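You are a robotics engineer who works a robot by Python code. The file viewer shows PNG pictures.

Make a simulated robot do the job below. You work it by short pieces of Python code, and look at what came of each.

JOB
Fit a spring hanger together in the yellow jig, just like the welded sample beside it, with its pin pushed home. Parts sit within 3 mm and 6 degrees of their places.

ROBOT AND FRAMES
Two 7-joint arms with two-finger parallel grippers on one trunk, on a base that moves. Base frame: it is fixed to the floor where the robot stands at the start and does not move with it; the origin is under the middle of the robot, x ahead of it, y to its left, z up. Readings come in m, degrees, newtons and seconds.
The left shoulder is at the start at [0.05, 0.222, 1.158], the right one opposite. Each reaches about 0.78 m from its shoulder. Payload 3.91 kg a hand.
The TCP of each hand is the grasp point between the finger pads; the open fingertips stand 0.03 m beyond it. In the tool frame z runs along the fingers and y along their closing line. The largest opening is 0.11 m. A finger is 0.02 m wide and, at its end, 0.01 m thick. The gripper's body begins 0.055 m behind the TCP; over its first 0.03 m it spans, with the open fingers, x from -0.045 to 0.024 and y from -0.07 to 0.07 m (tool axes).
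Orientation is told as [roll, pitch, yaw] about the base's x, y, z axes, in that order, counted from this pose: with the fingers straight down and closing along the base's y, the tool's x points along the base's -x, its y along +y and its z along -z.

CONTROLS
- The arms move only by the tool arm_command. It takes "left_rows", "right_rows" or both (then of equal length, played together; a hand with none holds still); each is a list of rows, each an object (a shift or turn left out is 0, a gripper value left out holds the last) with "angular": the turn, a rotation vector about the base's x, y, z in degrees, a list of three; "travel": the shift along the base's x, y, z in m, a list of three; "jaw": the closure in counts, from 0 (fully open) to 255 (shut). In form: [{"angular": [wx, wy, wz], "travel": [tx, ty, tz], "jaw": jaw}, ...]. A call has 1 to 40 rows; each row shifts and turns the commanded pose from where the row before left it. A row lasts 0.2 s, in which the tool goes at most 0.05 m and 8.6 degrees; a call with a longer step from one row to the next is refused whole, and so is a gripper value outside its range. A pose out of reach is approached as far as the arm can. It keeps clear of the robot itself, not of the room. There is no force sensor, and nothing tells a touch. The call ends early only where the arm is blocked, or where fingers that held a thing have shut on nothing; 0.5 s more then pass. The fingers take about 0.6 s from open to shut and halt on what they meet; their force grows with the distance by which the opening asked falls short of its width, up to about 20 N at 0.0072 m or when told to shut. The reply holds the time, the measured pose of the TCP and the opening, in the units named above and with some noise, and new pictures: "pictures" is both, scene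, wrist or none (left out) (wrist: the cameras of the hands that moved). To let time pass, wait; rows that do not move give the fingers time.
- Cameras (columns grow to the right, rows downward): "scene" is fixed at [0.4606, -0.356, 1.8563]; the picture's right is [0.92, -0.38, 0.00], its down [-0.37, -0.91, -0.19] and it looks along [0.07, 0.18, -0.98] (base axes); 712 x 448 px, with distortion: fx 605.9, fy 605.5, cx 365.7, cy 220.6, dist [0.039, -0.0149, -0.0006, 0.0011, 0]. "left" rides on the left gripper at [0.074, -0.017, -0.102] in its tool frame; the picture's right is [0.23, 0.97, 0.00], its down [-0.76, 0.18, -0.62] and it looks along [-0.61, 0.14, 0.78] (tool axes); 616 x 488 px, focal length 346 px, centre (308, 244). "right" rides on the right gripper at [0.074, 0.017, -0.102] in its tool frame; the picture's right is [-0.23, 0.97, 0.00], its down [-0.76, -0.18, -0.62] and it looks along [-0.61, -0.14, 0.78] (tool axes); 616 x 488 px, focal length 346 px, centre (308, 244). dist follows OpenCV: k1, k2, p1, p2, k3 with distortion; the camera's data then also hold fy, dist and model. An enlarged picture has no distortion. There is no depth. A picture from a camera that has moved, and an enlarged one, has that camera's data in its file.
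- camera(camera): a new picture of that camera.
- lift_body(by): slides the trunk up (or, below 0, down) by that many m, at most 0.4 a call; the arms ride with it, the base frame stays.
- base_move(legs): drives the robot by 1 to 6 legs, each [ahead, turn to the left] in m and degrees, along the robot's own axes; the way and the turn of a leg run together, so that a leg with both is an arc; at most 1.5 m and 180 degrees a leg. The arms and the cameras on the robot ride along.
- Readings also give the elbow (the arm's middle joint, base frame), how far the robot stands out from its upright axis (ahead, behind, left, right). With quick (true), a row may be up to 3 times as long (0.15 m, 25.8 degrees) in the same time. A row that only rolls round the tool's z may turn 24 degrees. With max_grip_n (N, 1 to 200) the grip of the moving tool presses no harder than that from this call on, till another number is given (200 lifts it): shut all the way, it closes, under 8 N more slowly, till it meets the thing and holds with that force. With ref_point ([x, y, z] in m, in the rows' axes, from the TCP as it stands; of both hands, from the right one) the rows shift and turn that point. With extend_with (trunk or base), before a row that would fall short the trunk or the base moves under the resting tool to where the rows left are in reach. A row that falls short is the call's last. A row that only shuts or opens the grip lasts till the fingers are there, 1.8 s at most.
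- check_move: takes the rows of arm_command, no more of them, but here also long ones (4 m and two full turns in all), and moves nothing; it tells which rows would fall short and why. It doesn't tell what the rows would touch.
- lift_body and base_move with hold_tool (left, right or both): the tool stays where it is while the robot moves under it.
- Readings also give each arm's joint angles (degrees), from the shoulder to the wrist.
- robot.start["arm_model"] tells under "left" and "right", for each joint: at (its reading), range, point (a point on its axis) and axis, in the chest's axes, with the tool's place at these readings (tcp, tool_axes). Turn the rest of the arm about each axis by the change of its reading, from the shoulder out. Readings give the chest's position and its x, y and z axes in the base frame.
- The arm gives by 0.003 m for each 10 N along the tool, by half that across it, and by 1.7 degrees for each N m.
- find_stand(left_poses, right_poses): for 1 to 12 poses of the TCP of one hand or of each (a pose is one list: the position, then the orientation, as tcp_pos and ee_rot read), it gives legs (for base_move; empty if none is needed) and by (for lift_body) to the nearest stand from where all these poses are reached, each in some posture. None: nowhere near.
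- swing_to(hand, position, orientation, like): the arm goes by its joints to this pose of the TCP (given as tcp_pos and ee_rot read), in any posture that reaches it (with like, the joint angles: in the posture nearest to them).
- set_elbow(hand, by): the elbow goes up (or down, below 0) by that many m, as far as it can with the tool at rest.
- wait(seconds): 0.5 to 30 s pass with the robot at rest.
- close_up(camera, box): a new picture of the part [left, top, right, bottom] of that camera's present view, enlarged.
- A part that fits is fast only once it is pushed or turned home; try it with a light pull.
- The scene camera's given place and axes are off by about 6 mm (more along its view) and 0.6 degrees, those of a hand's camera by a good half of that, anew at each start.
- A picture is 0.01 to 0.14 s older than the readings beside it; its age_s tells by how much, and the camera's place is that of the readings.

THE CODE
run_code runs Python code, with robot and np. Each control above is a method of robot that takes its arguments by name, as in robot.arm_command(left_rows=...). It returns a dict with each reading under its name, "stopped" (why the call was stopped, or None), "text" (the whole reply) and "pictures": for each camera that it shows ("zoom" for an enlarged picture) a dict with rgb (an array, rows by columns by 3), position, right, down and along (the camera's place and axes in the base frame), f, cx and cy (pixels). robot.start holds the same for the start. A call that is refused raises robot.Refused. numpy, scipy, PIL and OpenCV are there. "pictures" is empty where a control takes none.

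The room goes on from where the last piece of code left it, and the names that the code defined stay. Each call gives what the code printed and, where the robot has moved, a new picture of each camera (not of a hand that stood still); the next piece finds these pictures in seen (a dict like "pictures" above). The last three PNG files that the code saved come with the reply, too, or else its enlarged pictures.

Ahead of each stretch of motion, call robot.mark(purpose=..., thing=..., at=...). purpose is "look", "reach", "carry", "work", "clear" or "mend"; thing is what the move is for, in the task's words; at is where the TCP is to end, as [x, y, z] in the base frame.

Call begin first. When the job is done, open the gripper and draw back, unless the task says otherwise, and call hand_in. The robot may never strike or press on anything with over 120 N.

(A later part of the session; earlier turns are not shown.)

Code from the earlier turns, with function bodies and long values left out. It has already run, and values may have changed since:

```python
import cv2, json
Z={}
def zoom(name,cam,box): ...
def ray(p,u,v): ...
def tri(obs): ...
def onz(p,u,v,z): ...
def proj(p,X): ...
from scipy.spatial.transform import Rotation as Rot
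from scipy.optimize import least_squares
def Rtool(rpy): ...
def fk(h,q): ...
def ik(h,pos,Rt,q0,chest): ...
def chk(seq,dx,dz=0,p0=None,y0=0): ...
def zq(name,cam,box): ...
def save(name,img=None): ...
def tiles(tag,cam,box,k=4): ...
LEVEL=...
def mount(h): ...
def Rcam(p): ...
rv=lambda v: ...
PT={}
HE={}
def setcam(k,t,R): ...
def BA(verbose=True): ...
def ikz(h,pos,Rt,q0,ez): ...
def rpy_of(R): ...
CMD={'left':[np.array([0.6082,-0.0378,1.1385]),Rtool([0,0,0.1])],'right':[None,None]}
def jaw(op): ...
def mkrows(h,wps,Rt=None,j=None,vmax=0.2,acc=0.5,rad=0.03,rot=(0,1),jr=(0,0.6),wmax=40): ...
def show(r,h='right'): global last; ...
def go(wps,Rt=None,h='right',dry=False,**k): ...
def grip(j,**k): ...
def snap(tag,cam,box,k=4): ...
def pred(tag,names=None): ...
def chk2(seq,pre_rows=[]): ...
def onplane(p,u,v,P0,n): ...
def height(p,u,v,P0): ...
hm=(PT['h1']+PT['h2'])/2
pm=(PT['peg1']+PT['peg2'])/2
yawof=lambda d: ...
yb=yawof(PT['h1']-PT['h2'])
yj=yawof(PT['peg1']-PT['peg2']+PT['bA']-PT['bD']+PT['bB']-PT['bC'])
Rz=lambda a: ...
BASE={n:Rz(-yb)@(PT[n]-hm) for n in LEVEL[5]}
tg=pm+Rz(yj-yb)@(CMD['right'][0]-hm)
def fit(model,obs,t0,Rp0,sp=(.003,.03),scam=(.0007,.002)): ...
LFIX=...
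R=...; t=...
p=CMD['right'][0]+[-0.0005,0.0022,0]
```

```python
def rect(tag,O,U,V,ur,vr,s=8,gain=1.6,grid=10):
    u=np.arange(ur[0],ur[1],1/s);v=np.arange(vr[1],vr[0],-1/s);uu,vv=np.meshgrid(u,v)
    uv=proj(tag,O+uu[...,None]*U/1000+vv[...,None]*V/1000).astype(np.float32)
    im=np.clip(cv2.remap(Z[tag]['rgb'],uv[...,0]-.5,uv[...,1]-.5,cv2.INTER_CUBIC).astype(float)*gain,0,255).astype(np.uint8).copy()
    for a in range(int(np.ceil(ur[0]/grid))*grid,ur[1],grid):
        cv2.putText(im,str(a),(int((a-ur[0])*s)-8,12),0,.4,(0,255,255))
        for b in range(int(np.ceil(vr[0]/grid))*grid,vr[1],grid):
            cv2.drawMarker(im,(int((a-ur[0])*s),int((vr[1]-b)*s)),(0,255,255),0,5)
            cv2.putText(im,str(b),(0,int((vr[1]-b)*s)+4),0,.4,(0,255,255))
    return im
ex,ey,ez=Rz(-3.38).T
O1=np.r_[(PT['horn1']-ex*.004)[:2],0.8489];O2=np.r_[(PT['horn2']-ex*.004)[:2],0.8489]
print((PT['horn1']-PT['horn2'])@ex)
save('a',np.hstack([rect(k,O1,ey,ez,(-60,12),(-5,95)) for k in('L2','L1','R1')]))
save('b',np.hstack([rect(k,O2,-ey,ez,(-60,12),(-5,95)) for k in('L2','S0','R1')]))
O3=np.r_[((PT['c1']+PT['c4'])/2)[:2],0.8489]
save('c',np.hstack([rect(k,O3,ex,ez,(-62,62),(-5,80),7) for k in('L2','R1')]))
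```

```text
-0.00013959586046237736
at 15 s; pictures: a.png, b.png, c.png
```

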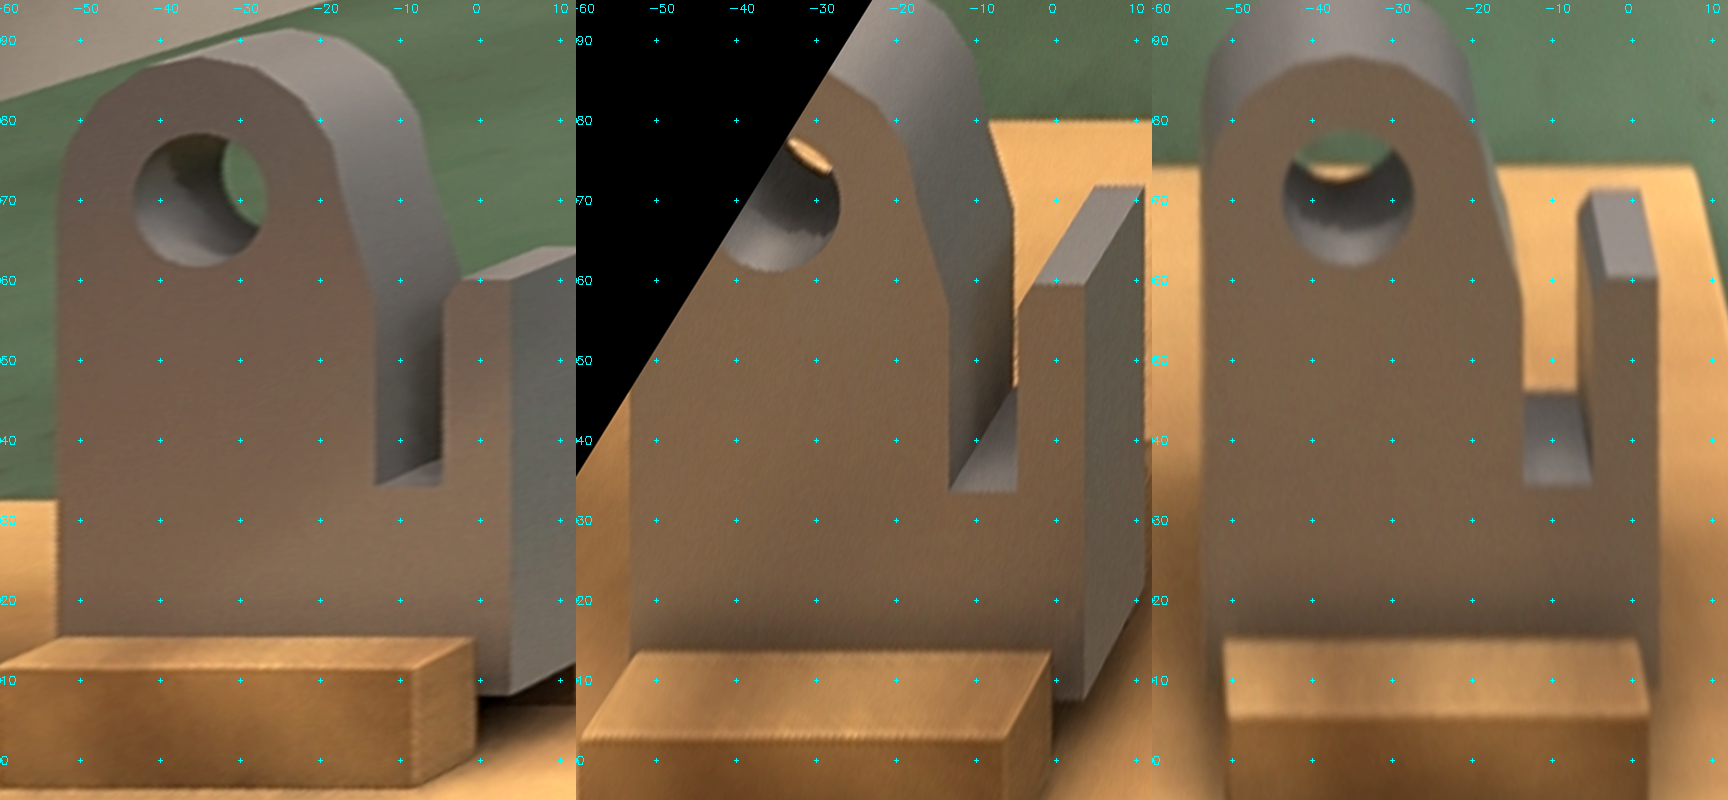

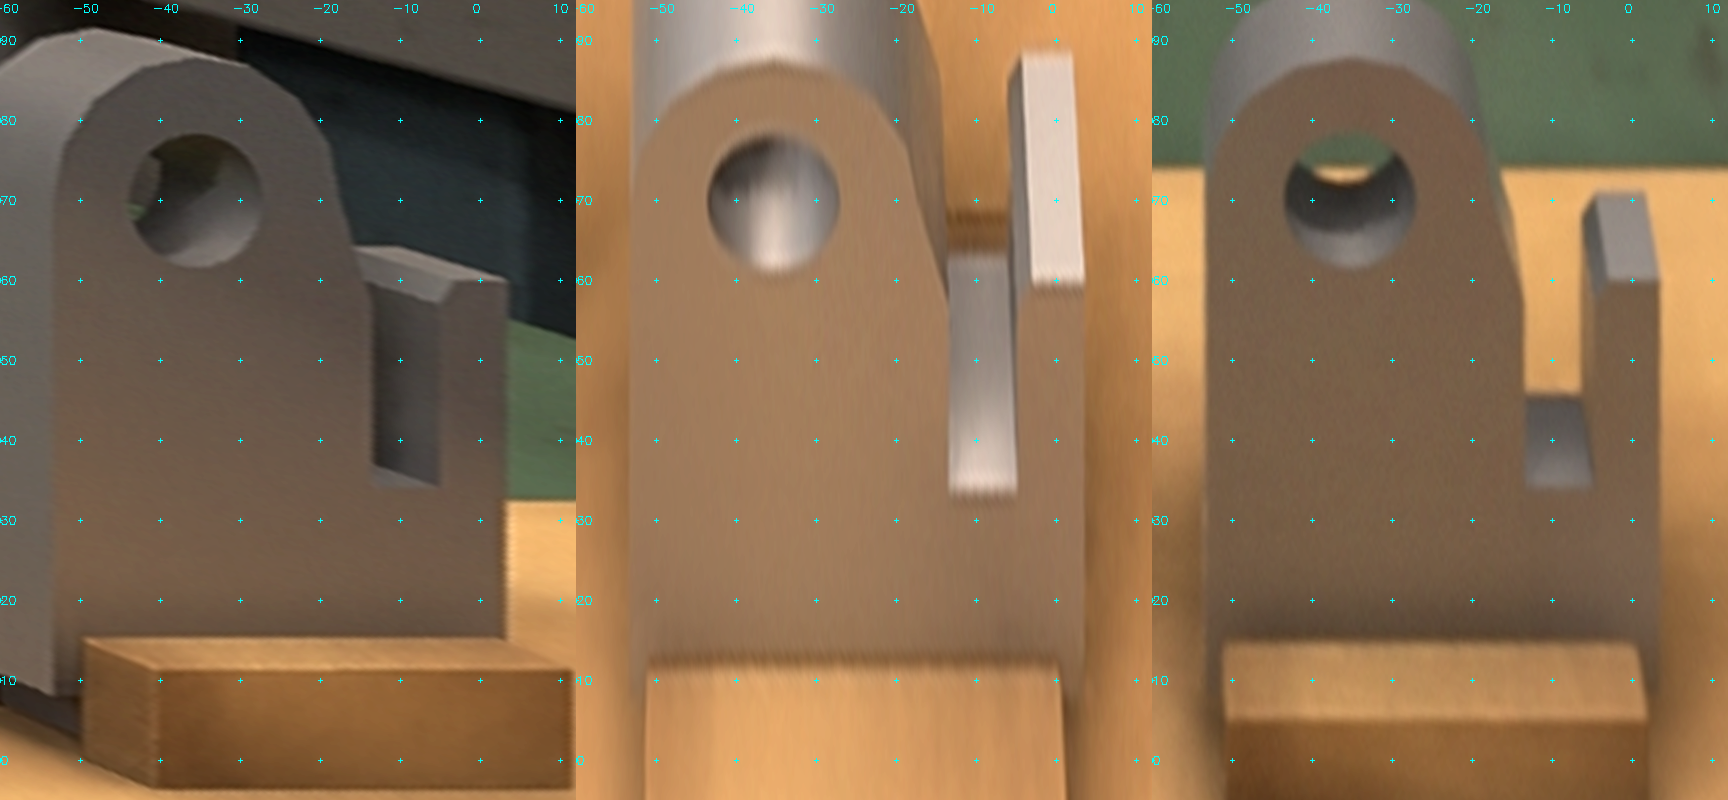

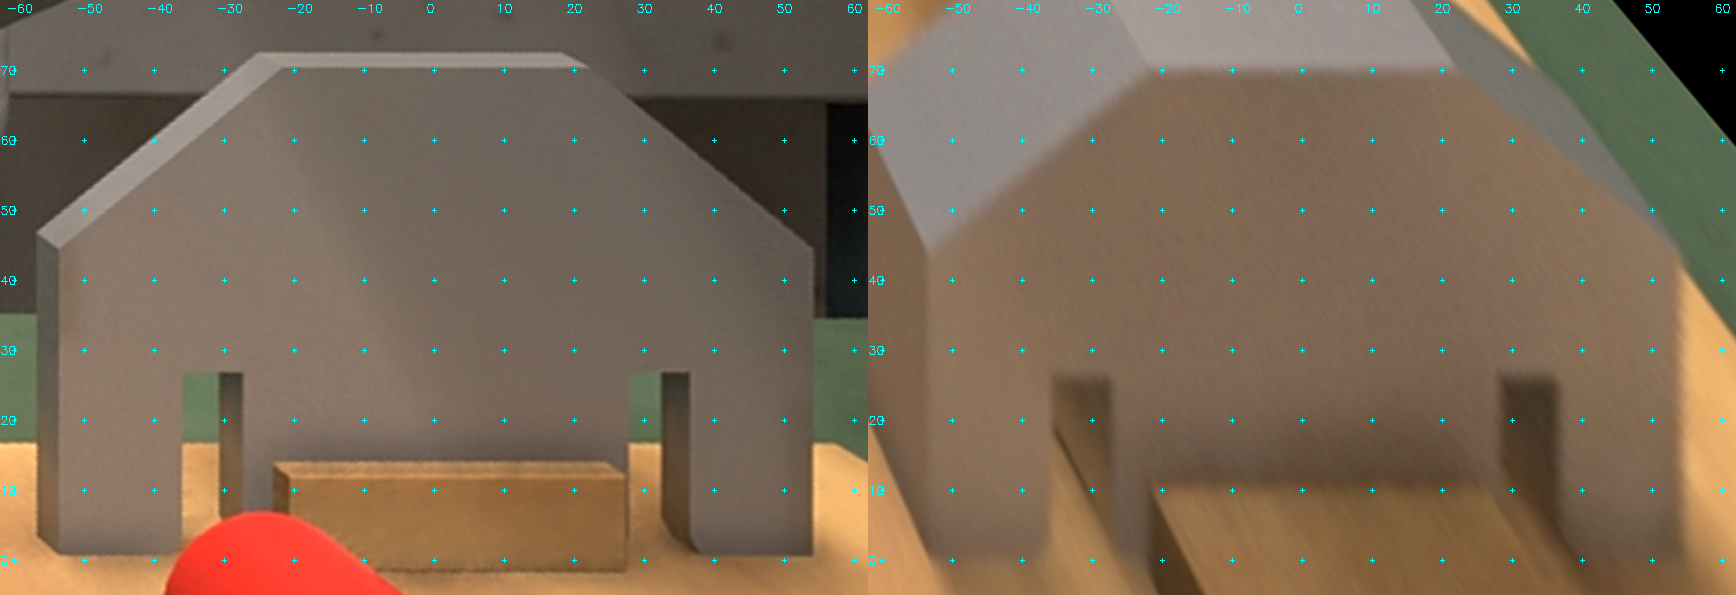

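```python
robot.mark(purpose='clear',thing='base plate',at=[0.557,-0.053,0.93])
grip(jaw(0.072))
g2=np.r_[(PT['horn2']+ey*0.030)[:2],0.919]
robot.mark(purpose='reach',thing='side plate of the hanger',at=g2.tolist())
p=CMD['right'][0]
go([[p[0],p[1],0.96],[g2[0]-.03,g2[1]+.06,1.0],[g2[0],g2[1],0.982]],Rtool([0,0,-93.4]),j=jaw(0.032),jr=(0.3,1),rad=0.05)
snap('R6','right',[120,0,480,310],4);save('R6');snap('L6','left',[245,70,445,250],6);save('L6');snap('S6','scene',[290,85,420,240],6);save('S6');pred('R6')
```

```text
stopped None t 15.2 tcp [0.5579, -0.0525, 0.8847] [-0.3, -0.1, -92.2] open 0.0717 q [66.2, 26.6, -81.2, 113.2, -110.3, 96.2, -3.8] el [0.5098, -0.34, 1.0524] trunk [-0.4, 0.082]
  cmd [ 0.5573 -0.0532  0.8835] [  0.    0.  -92.3]
stopped None t 18.4 tcp [0.7255, -0.3845, 0.9843] [0.2, 0.1, -93.2] open 0.0317 q [80.6, 53.7, -71.1, 72.5, -98.8, 98.7, -69.5] el [0.4445, -0.4512, 1.1324] trunk [-0.4, 0.082]
  cmd [ 0.7266 -0.384   0.982 ] [  0.    0.  -93.4]
R6 {'b3': (148, 1158), 'c1': (567, 1227), 'c3': (816, 1219), 'c4': (809, 1190), 'c5': (425, 1149), 'c6': (440, 1176), 'horn2': (800, 795), 'w3': (1108, 1061)}
at 18 s; pictures: scene, right, R6.png, L6.png, S6.png
```

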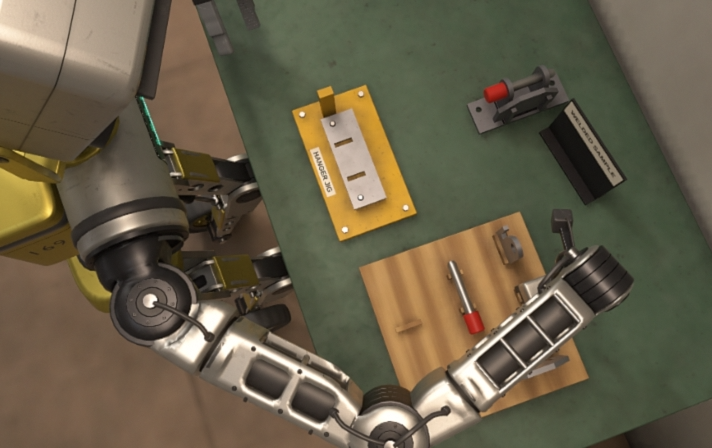

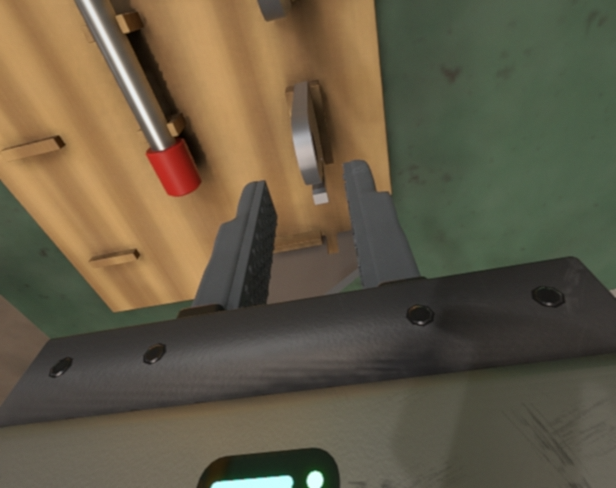

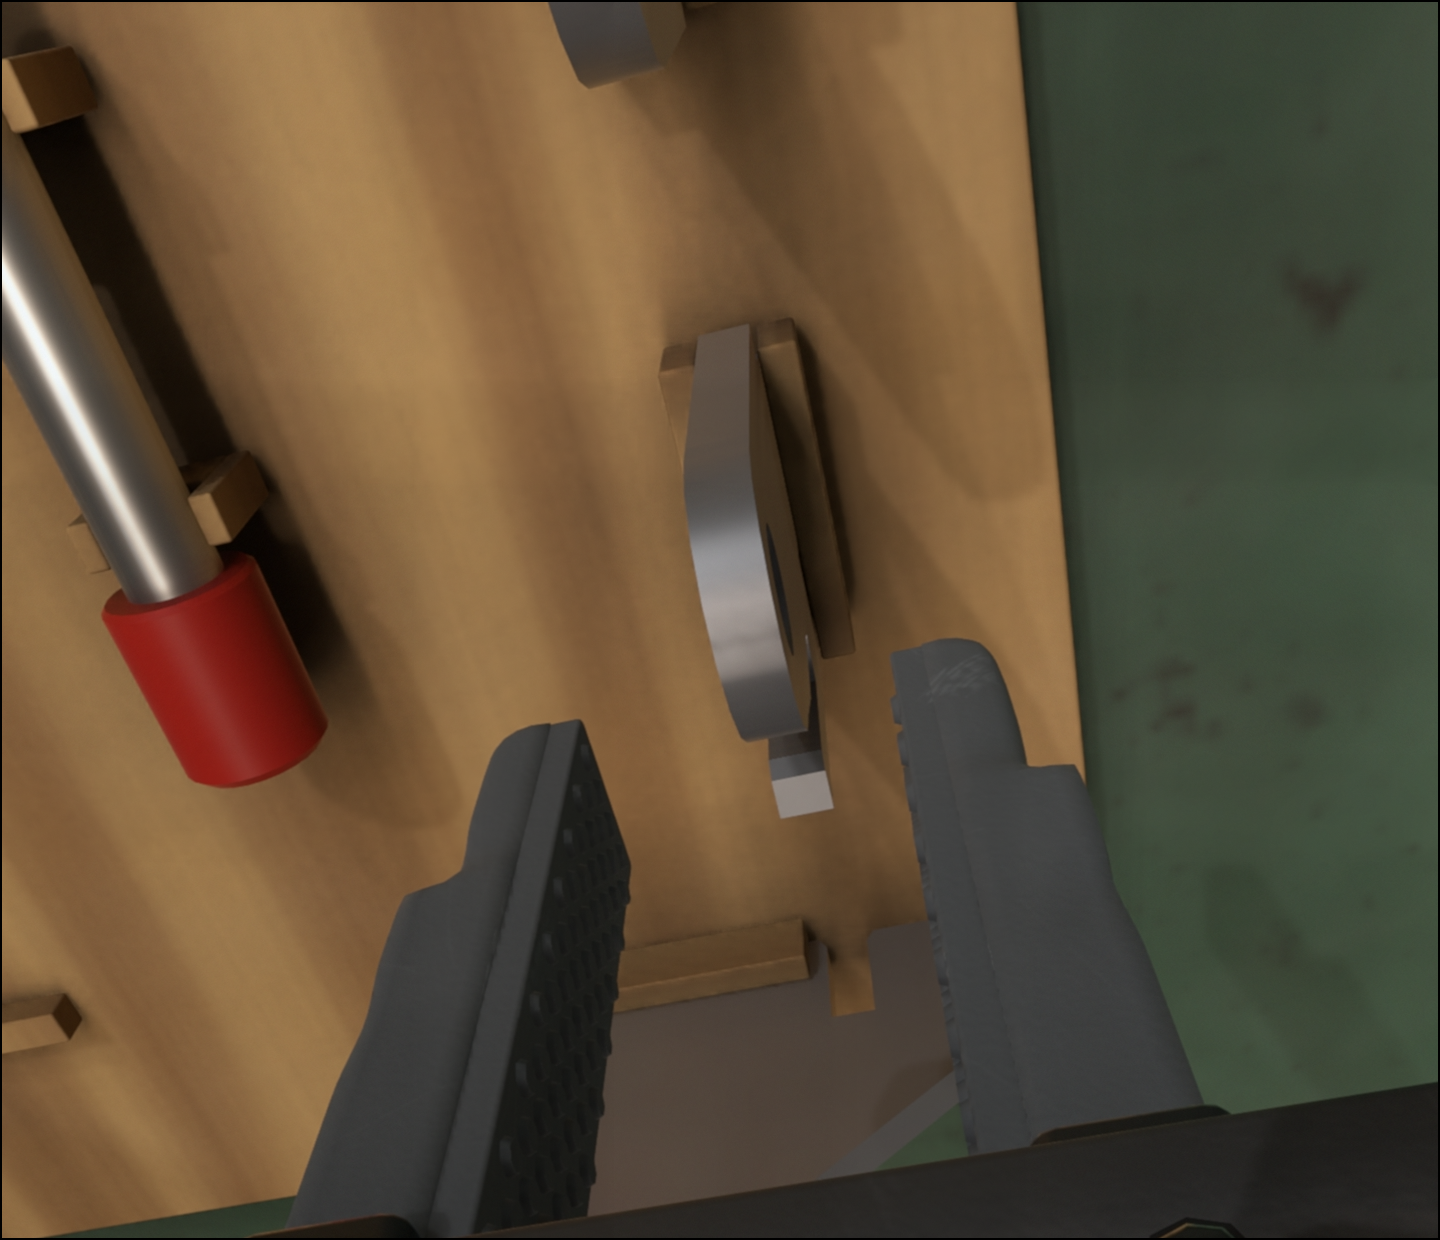

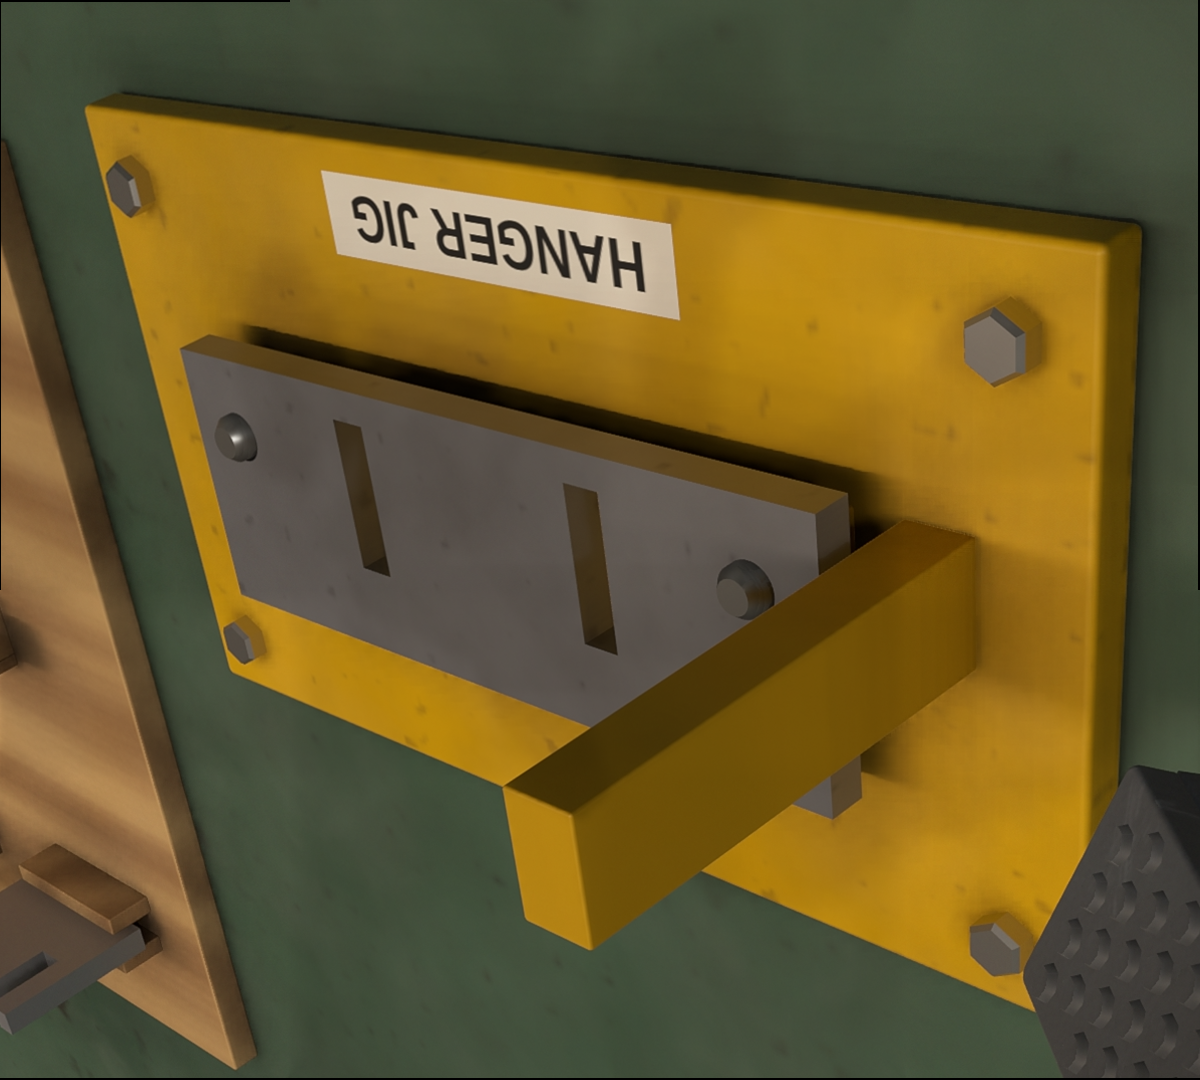

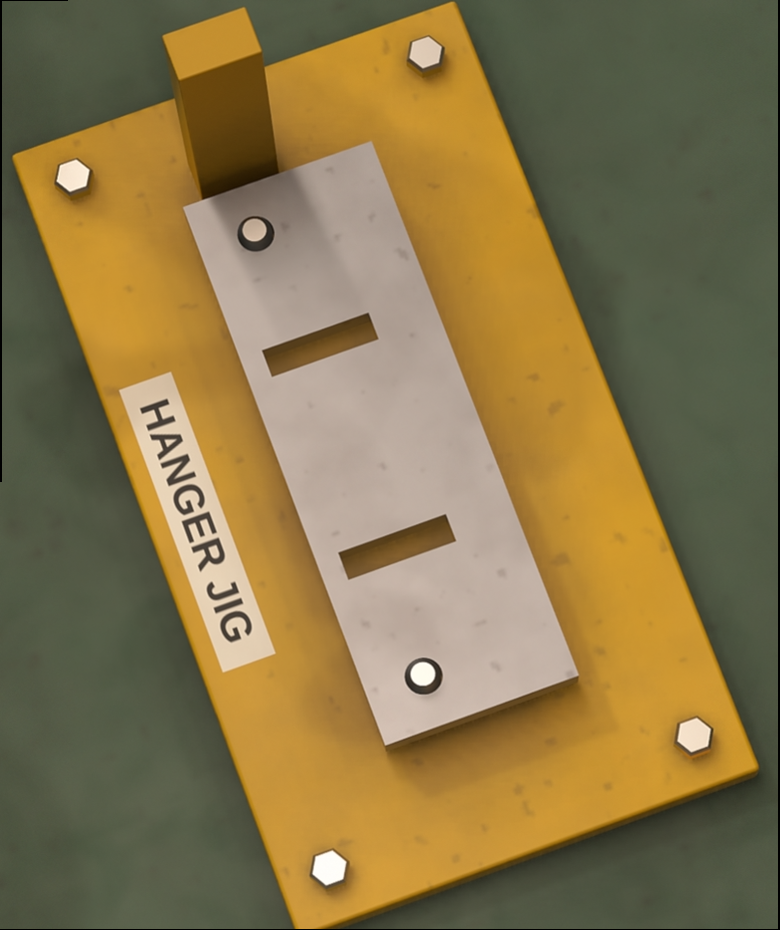

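```python
def toolof(tag,h='right'):
    t,R=mount(h);c=HE[h];t=t+R@c[:3];R=R@rv(c[3:]);Rt=Rcam(Z[tag])@R.T;return Z[tag]['position']-Rt@t,Rt
tb,Rb=fit(BASE,{'L6':dict(LFIX,b1=(816,514),b4=(181,349),b3=(241,594),s11=(597,492),s12=(617,655),s13=(585,643),s14=(563,483),s21=(360,427),s22=(390,577),s23=(364,567),s24=(333,419)),
'S6':dict(bA=(73,175),bB=(426,52),bC=(694,734),bD=(329,867),peg1=(254,230),peg2=(423,673),b1=(183,207),b2=(372,141),b3=(578,676),b4=(386,745),s11=(262,351),s12=(368,313),s13=(378,339),s14=(272,377),s21=(338,553),s22=(446,514),s23=(456,541),s24=(348,580))},np.r_[pm[:2],0.865],Rz(yj))
ybj=Rot.from_matrix(Rb).as_euler('xyz',degrees=True)[2];Rb=Rz(ybj)
for n in BASE: PT['J'+n]=tb+Rb@BASE[n]
tt,Rt=toolof('R6');print(tt,rpy_of(Rt),onz('R6',802,794,0.9085),onz('R6',724,330,0.8567))
go([[g2[0]+0.0008,g2[1],0.917]],vmax=0.12)
grip(255)
snap('R7','right',[220,50,400,310],6);save('R7')
```

```text
L6 rms 0.59 cam [ 0.3 -0.1 -0.2  2.   0.7  0.4] []
S6 rms 0.65 cam [ 0.1  0.3 -0.5 -0.3  0.4 -1. ] []
pose [ 0.5462 -0.0549  0.8652] [-0.02 -0.23 -2.33] sd [0.1  0.12 0.14 1.67 3.99 1.11]
[ 0.7267 -0.3826  0.9845] [  0.1657   0.1491 -93.2341] [ 0.7253 -0.4136  0.9085] [ 0.7286 -0.3603  0.8567]
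stopped None t 20.1 tcp [0.7274, -0.3864, 0.9184] [0.2, 0.0, -93.2] open 0.0317 q [73.7, 53.2, -72.7, 71.1, -100.6, 90.4, -70.3] el [0.4443, -0.4471, 1.1086] trunk [-0.4, 0.082]
  cmd [ 0.7274 -0.384   0.917 ] [  0.    0.  -93.4]
stopped None t 20.8 tcp [0.7272, -0.3863, 0.9183] [0.1, 0.0, -93.2] open 0.0076 q [73.7, 53.1, -72.8, 70.9, -100.5, 90.5, -70.4] el [0.4443, -0.4471, 1.1086] trunk [-0.4, 0.082]
  cmd [ 0.7274 -0.384   0.917 ] [  0.    0.  -93.4]
at 21 s; pictures: scene, right, R7.png
```

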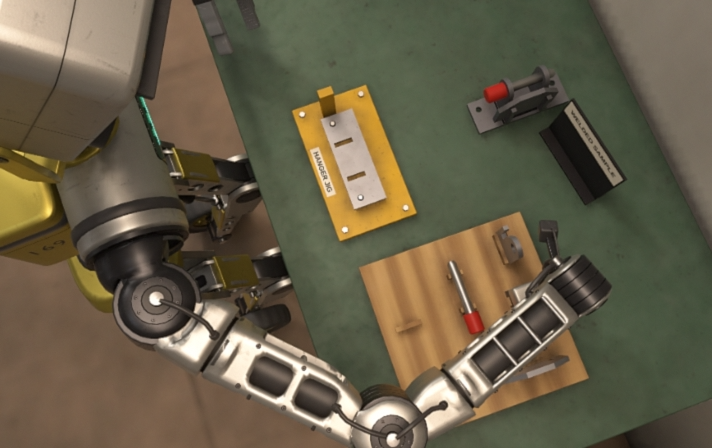

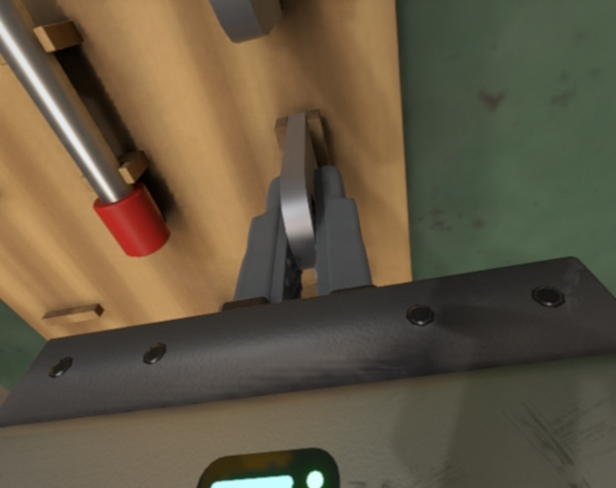

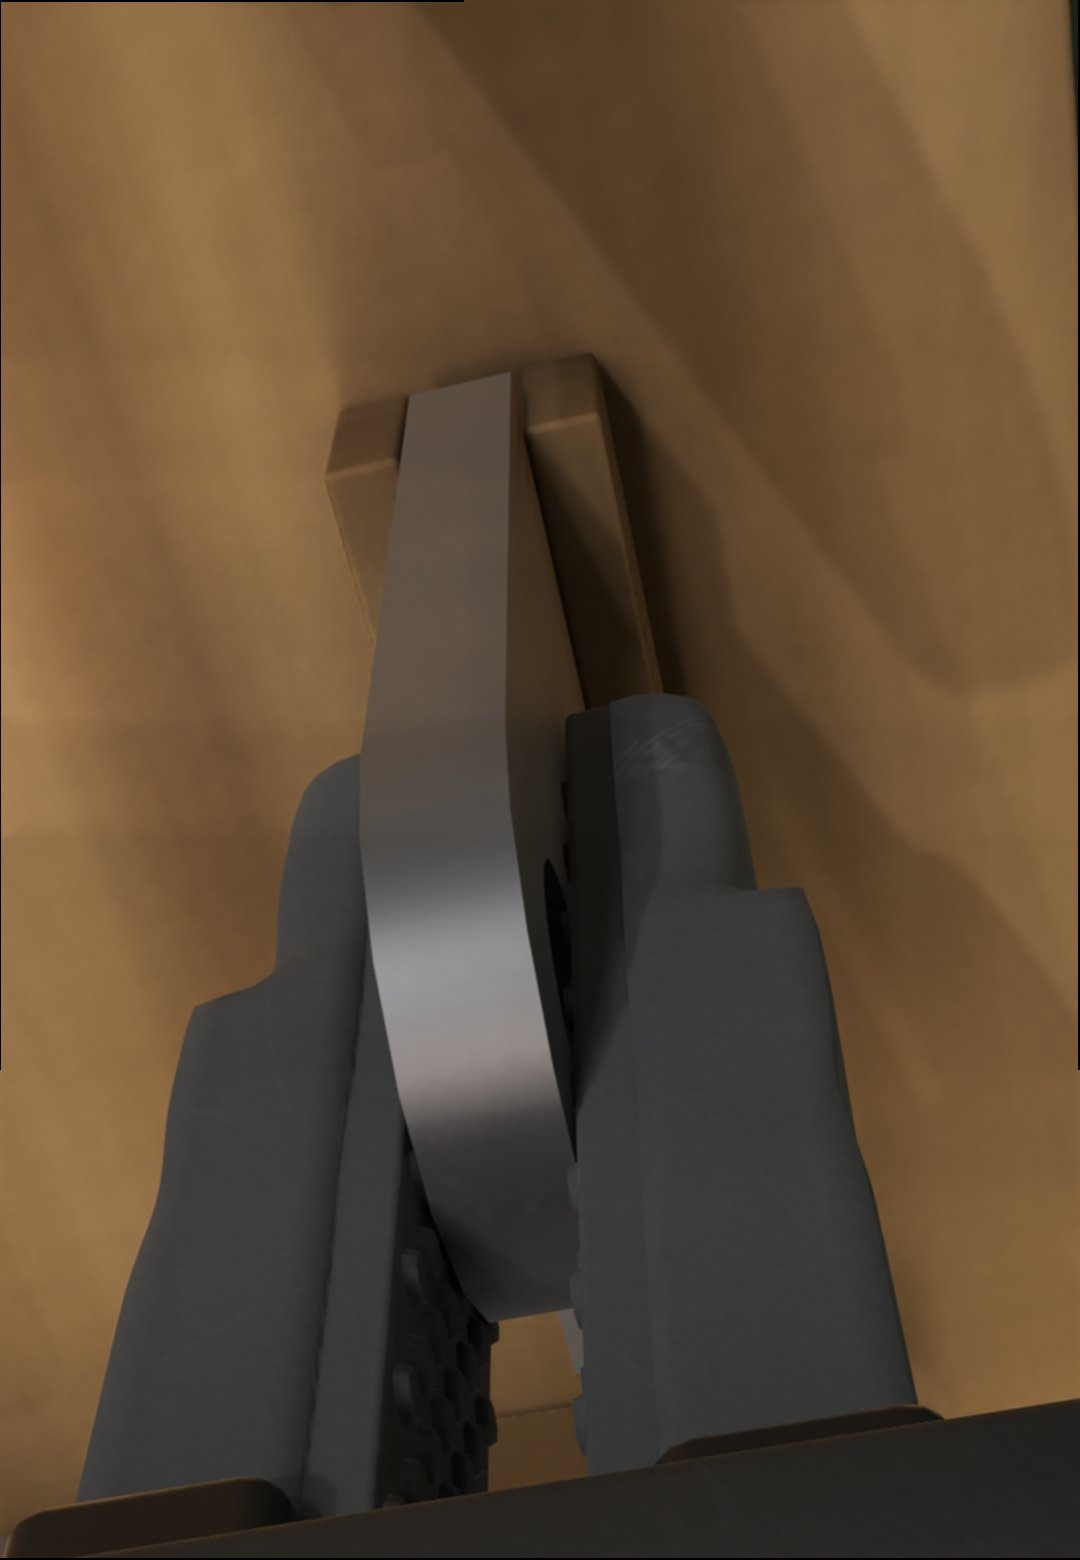

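```python
tg=tb+Rb@np.array([0.009,-0.0318,0.0616])
robot.mark(purpose='carry',thing='side plate of the hanger',at=tg.tolist())
p=CMD['right'][0]
go([[p[0],p[1],0.995],[tg[0],tg[1],0.985],[tg[0],tg[1],0.9385]],Rtool([0,0,ybj]),rot=(0.14,0.88),rad=0.035)
def look(i,rbox=[220,50,400,230],lbox=[245,70,445,250]):
    snap(f'R{i}','right',rbox,6);snap(f'L{i}','left',lbox,6)
    for k in(f'R{i}',f'L{i}'): save(k,(255*(Z[k]['rgb']/255.)**0.65).astype(np.uint8))
look(8);pred('R8')
```

```text
stopped None t 24.8 tcp [0.5523, -0.0862, 0.9374] [-0.1, -0.1, -2.7] open 0.008 q [74.9, 33.5, -80.2, 120.2, -100.3, 97.6, -92.3] el [0.5086, -0.3669, 1.0951] trunk [-0.4, 0.082]
  cmd [ 0.5539 -0.087   0.9385] [ 0.    0.   -2.33]
R8 {'l3': (256, 70), 'ped2': (135, 907), 'peg2': (84, 633), 'Jb3': (97, 1022), 'Jh2': (94, 618), 'Js21': (532, 398), 'Js22': (611, 741), 'Js23': (522, 760), 'Js24': (434, 420)}
at 25 s; pictures: scene, right, R8.png, L8.png
```

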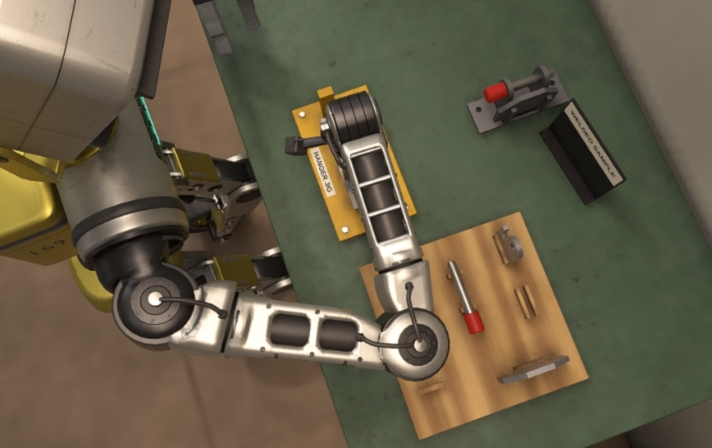

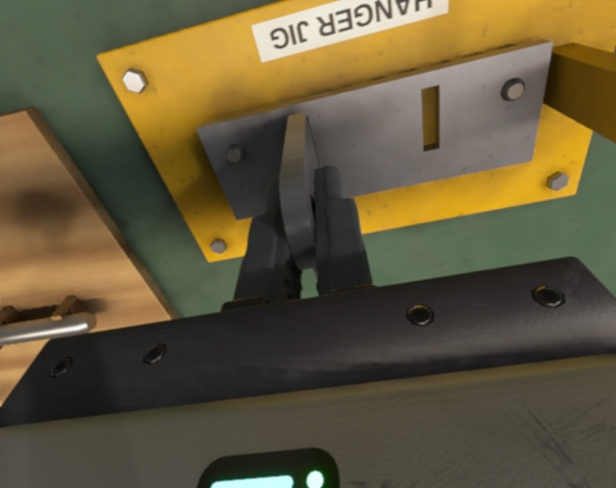

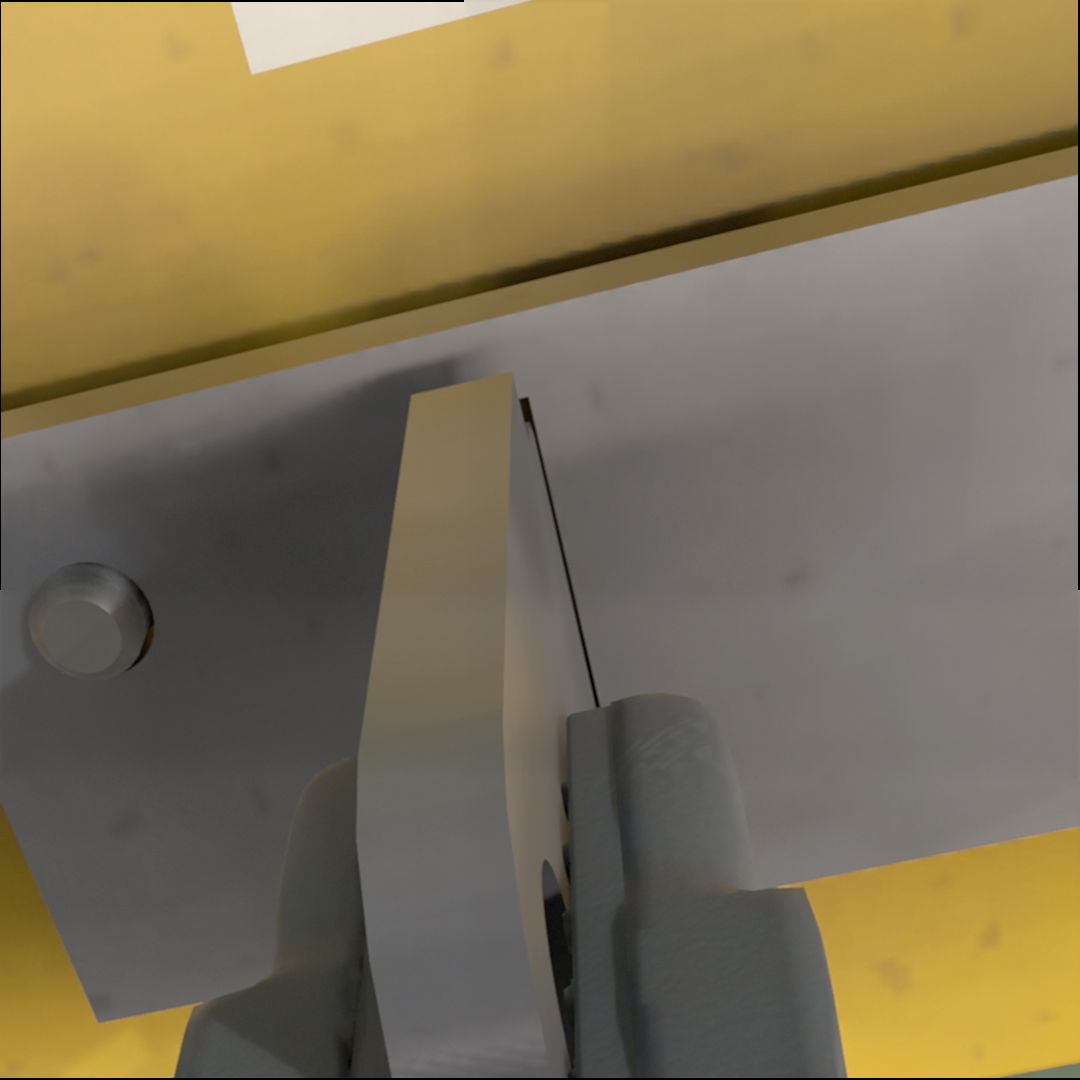

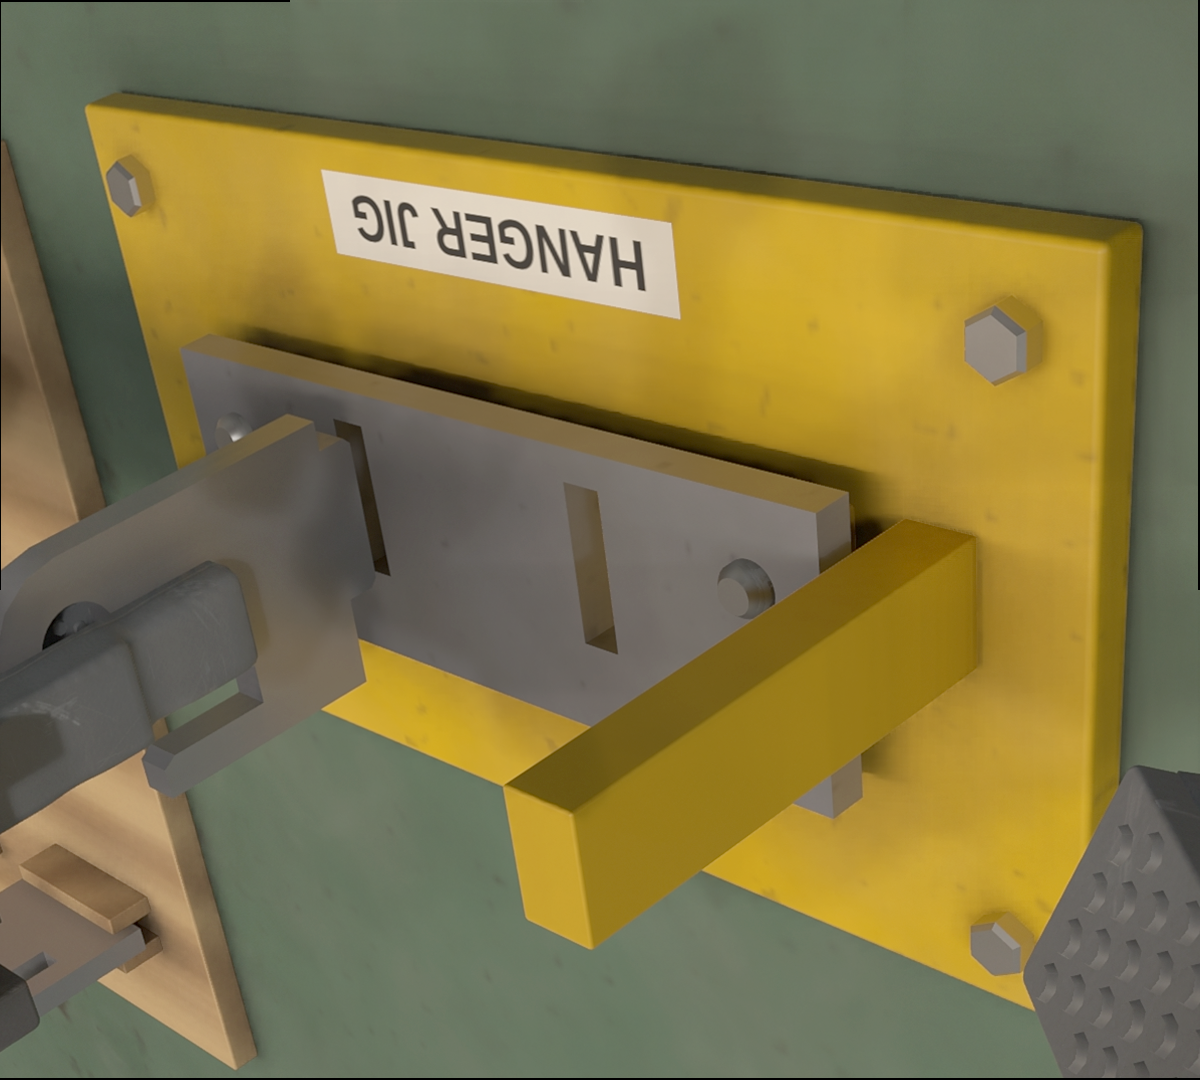

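```python
CK={}
for n,(x,z) in dict(bb=(-16.5,0),fb=(40.5,0),n1=(23.6,26.2),n2=(32.2,26.2),ht=(40.5,52),hi=(34.2,52),bt=(-16.5,62)).items():
    CK[n+'p']=np.array([x,4,z])/1000;CK[n+'m']=np.array([x,-4,z])/1000
def crop(tag,box,s=3,g=0.6):
    im=Z[tag]['rgb'][box[1]:box[3],box[0]:box[2]];return cv2.resize((255*(im/255.)**g).astype(np.uint8),None,fx=s,fy=s,interpolation=cv2.INTER_CUBIC)
save('a',crop('L8',[120,390,420,810],4))
snap('R8w','right',[180,30,580,230],4);save('R8w',crop('R8w',[0,0,1600,800],1));pred('R8w')
```

```text
R8w {'bB': (1522, 612), 'l3': (331, 127), 'pb3': (1429, 275), 'pb4': (1462, 79), 'ped1': (138, 414), 'ped2': (250, 684), 'ped3': (1398, 113), 'ped4': (1350, 456), 'peg1': (1349, 243), 'peg2': (216, 502), 'Jb1': (1498, 46), 'Jb2': (1411, 525), 'Jb3': (225, 761), 'Jb4': (67, 395), 'Jh1': (1333, 238), 'Jh2': (223, 492), 'Js11': (1041, 220), 'Js12': (1041, 474), 'Js13': (976, 488), 'Js14': (968, 236), 'Js21': (515, 345), 'Js22': (567, 574), 'Js23': (508, 587), 'Js24': (449, 360)}
at 25 s; pictures: a.png, R8w.png
```

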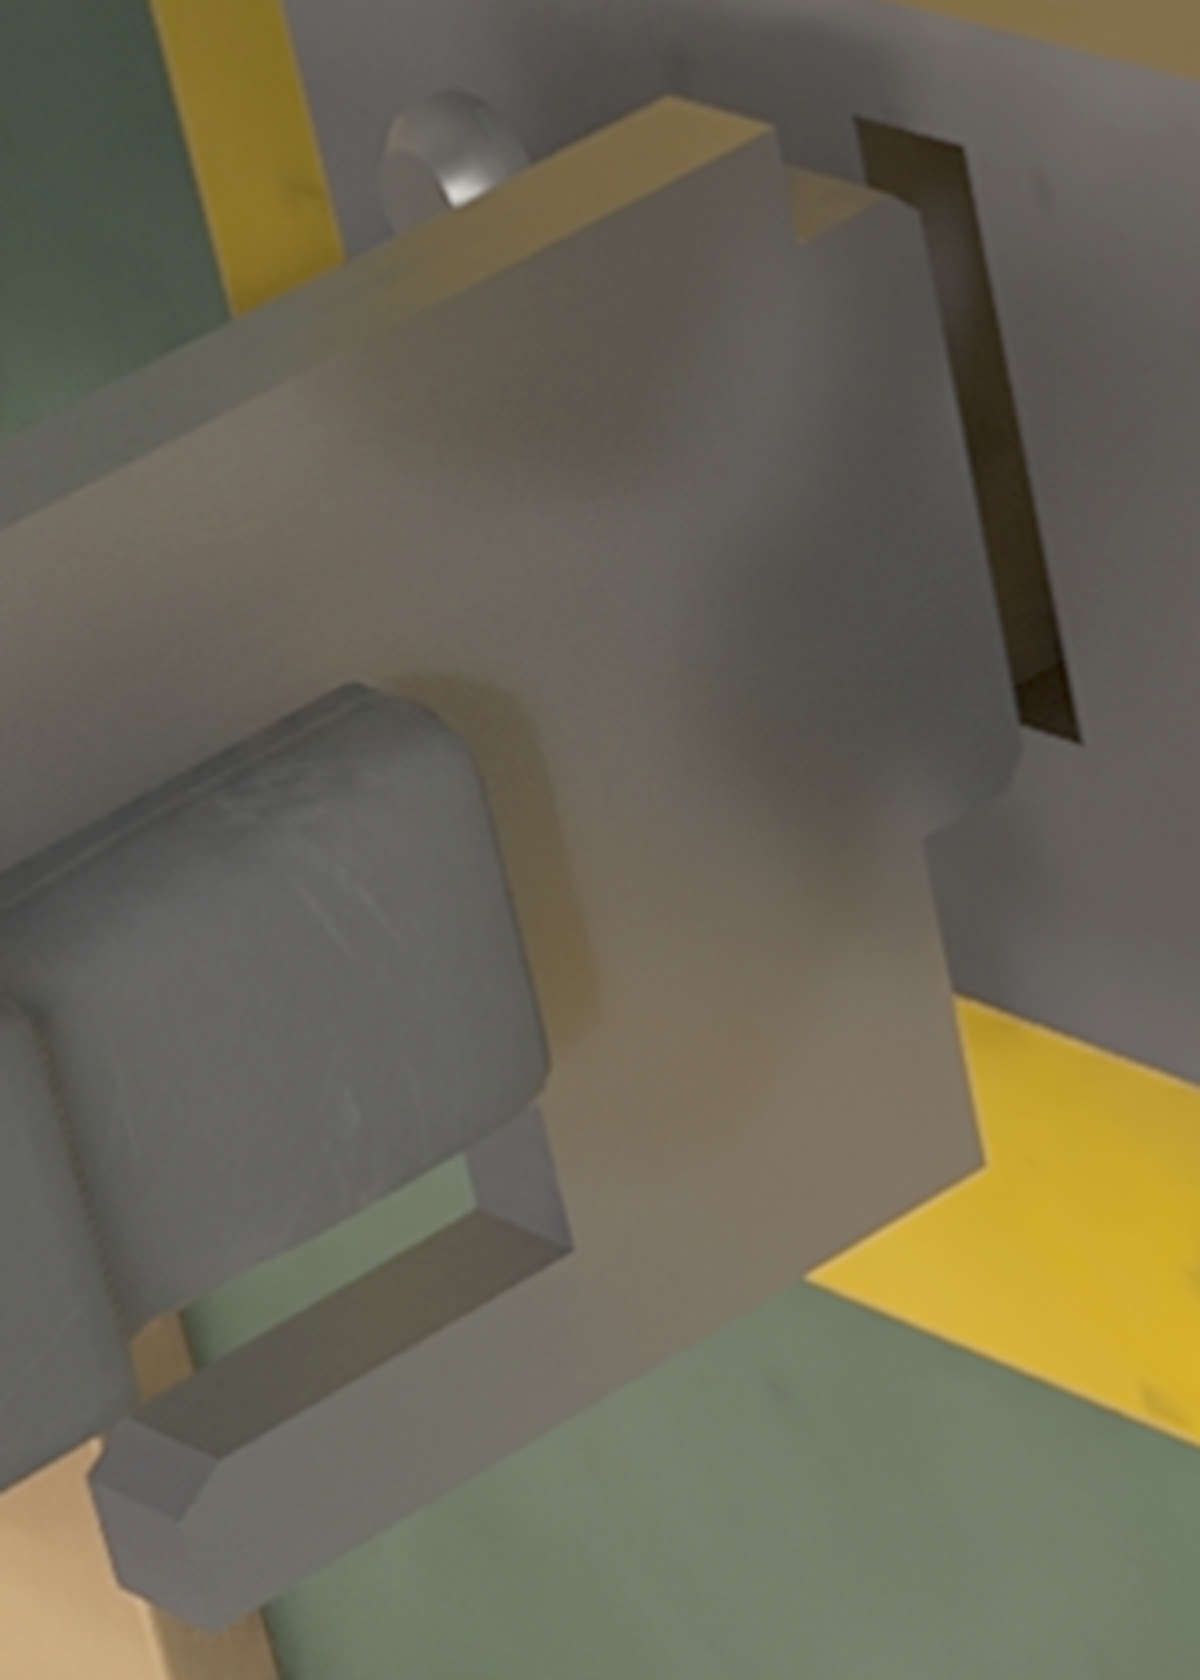

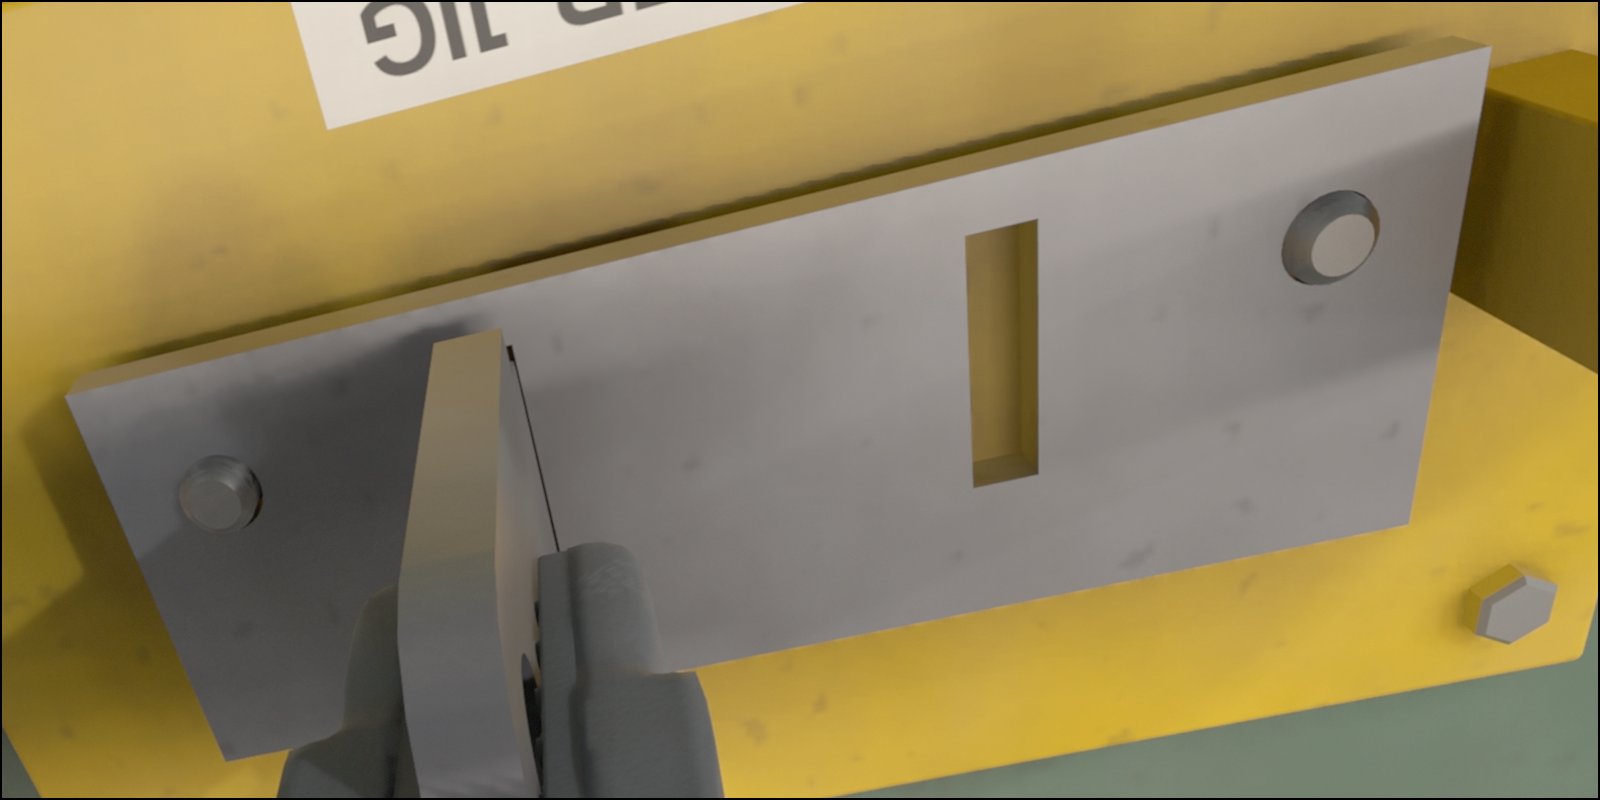

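```python
def uncrop(d,box,s): return {n:(box[0]+u/s,box[1]+v/s) for n,(u,v) in d.items()}
def sh(d,a,b): return {n:(u+a,v+b) for n,(u,v) in d.items()}
oL=uncrop(dict(bbp=(774,127),bbm=(671,94),fbp=(986,1164),n2p=(572,1249),n2m=(475,1207),htp=(211,1632),htm=(119,1584),hip=(180,1521),him=(87,1476),Js21=(963,147),Js22=(1083,745),Js24=(854,114)),[120,390],4)
oL.update(sh(LFIX,.6,-.8));oL.update(Jb1=(817,513),Jb4=(181.5,348),Js11=(597.5,491),Js12=(618,654))
oR=dict(bbp=(501,329),bbm=(434,343),btp=(495.3,554.7),btm=(399.3,576.7),Jb1=(1492,47),Jb2=(1409,524),Jb3=(226,761),Jb4=(66,397),Js11=(1038,219),Js12=(1039,473),Js13=(974,488),Js14=(965,236),Js21=(512,345),l3=(328,129))
t,R=fit(CK,{'L8':oL,'R8w':oR},tb+Rb@[0,-.0318,.011],Rb)
inb=lambda X:(Rb.T@(X-tb)*1000).round(2)
print(inb(t))
for n,(u,v) in uncrop(dict(a=(799,243),b=(881,201),c=(920,212),d=(1023,746),e=(1005,792),f=(923,838)),[120,390],4).items():
    X=onplane('L8',u,v,t+R@[0,.004,0],R[:,1]);print(n,(R.T@(X-t)*1000).round(2),inb(X))
setcam('R8',Z['R8w']['position'],Rcam(Z['R8w']))
for u,v in((528,397),(600,707)): print('slot edge',inb(onz('R8',u,v,tb[2])))
for u,v in((531,425),(596,707)): print('tab edge',inb(onz('R8',u,v,t[2]-.0075)))
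for u,v in((1038,219),(1039,473),(974,488),(965,236)): print('slot1',inb(onz('R8w',u,v,tb[2])))
for u,v in((512,373),(411,395)): print('bb',inb(onz('R8',u,v,t[2])))
tt,Rt=toolof('R8w');print(tt,rpy_of(Rt))
```

```text
L8 rms 0.62 cam [-0.   0.1 -0.   2.   0.2  1.1] []
R8w rms 0.74 cam [ 0.2  0.3  0.5  0.3  1.8 -1.8] []
pose [ 0.5458 -0.0866  0.8762] [-0.39 -0.94 -2.28] sd [0.12 0.14 0.17 2.02 2.19 4.85]
[  0.9  -31.71  10.96]
a [-10.45   4.     0.2 ] [ -9.55 -27.71  10.96]
b [-10.42   4.    -5.14] [ -9.44 -27.75   5.62]
c [-8.96  4.   -7.35] [ -7.94 -27.77   3.43]
d [19.71  4.   -7.47] [ 20.73 -27.74   3.78]
e [21.52  4.   -5.79] [ 22.51 -27.73   5.49]
f [21.49  4.   -0.14] [ 22.39 -27.69  11.14]
slot edge [-10.06 -27.67   0.  ]
slot edge [ 18.54 -27.69   0.  ]
tab edge [ -8.87 -27.69   3.46]
tab edge [ 16.82 -27.78   3.46]
slot1 [-10.01  36.04   0.  ]
slot1 [22.08 36.07  0.  ]
slot1 [22.23 27.68  0.  ]
slot1 [-10.07  27.61   0.  ]
bb [-15.5  -27.63  10.96]
bb [-15.68 -35.66  10.96]
[ 0.5532 -0.0867  0.9379] [-0.1845  0.0666 -2.7582]
at 25 s; pictures: none, as the robot has not moved
```

```python
p=CMD['right'][0]+Rb@[-0.0004,-0.00015,0]
go([p+[0,0,-0.002],p+[0,0,-0.0065]],vmax=0.012,rad=0.001)
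def look2(i,lb,s=3,rb=[180,30,580,230]):
    snap(f'R{i}','right',rb,4);snap(f'L{i}','left',[245,70,445,250],6)
    save('r',crop(f'R{i}',[0,0,2400,2000],1));save('l',crop(f'L{i}',lb,s))
look2(9,[120,350,460,810])
```

```text
stopped None t 26.1 tcp [0.5539, -0.0873, 0.9336] [-0.1, 0.0, -2.7] open 0.008 q [74.5, 33.6, -80.5, 120.0, -100.9, 97.2, -92.6] el [0.5044, -0.3715, 1.0906] trunk [-0.4, 0.082]
  cmd [ 0.5535 -0.0872  0.932 ] [ 0.    0.   -2.33]
at 26 s; pictures: scene, right, r.png, l.png
```

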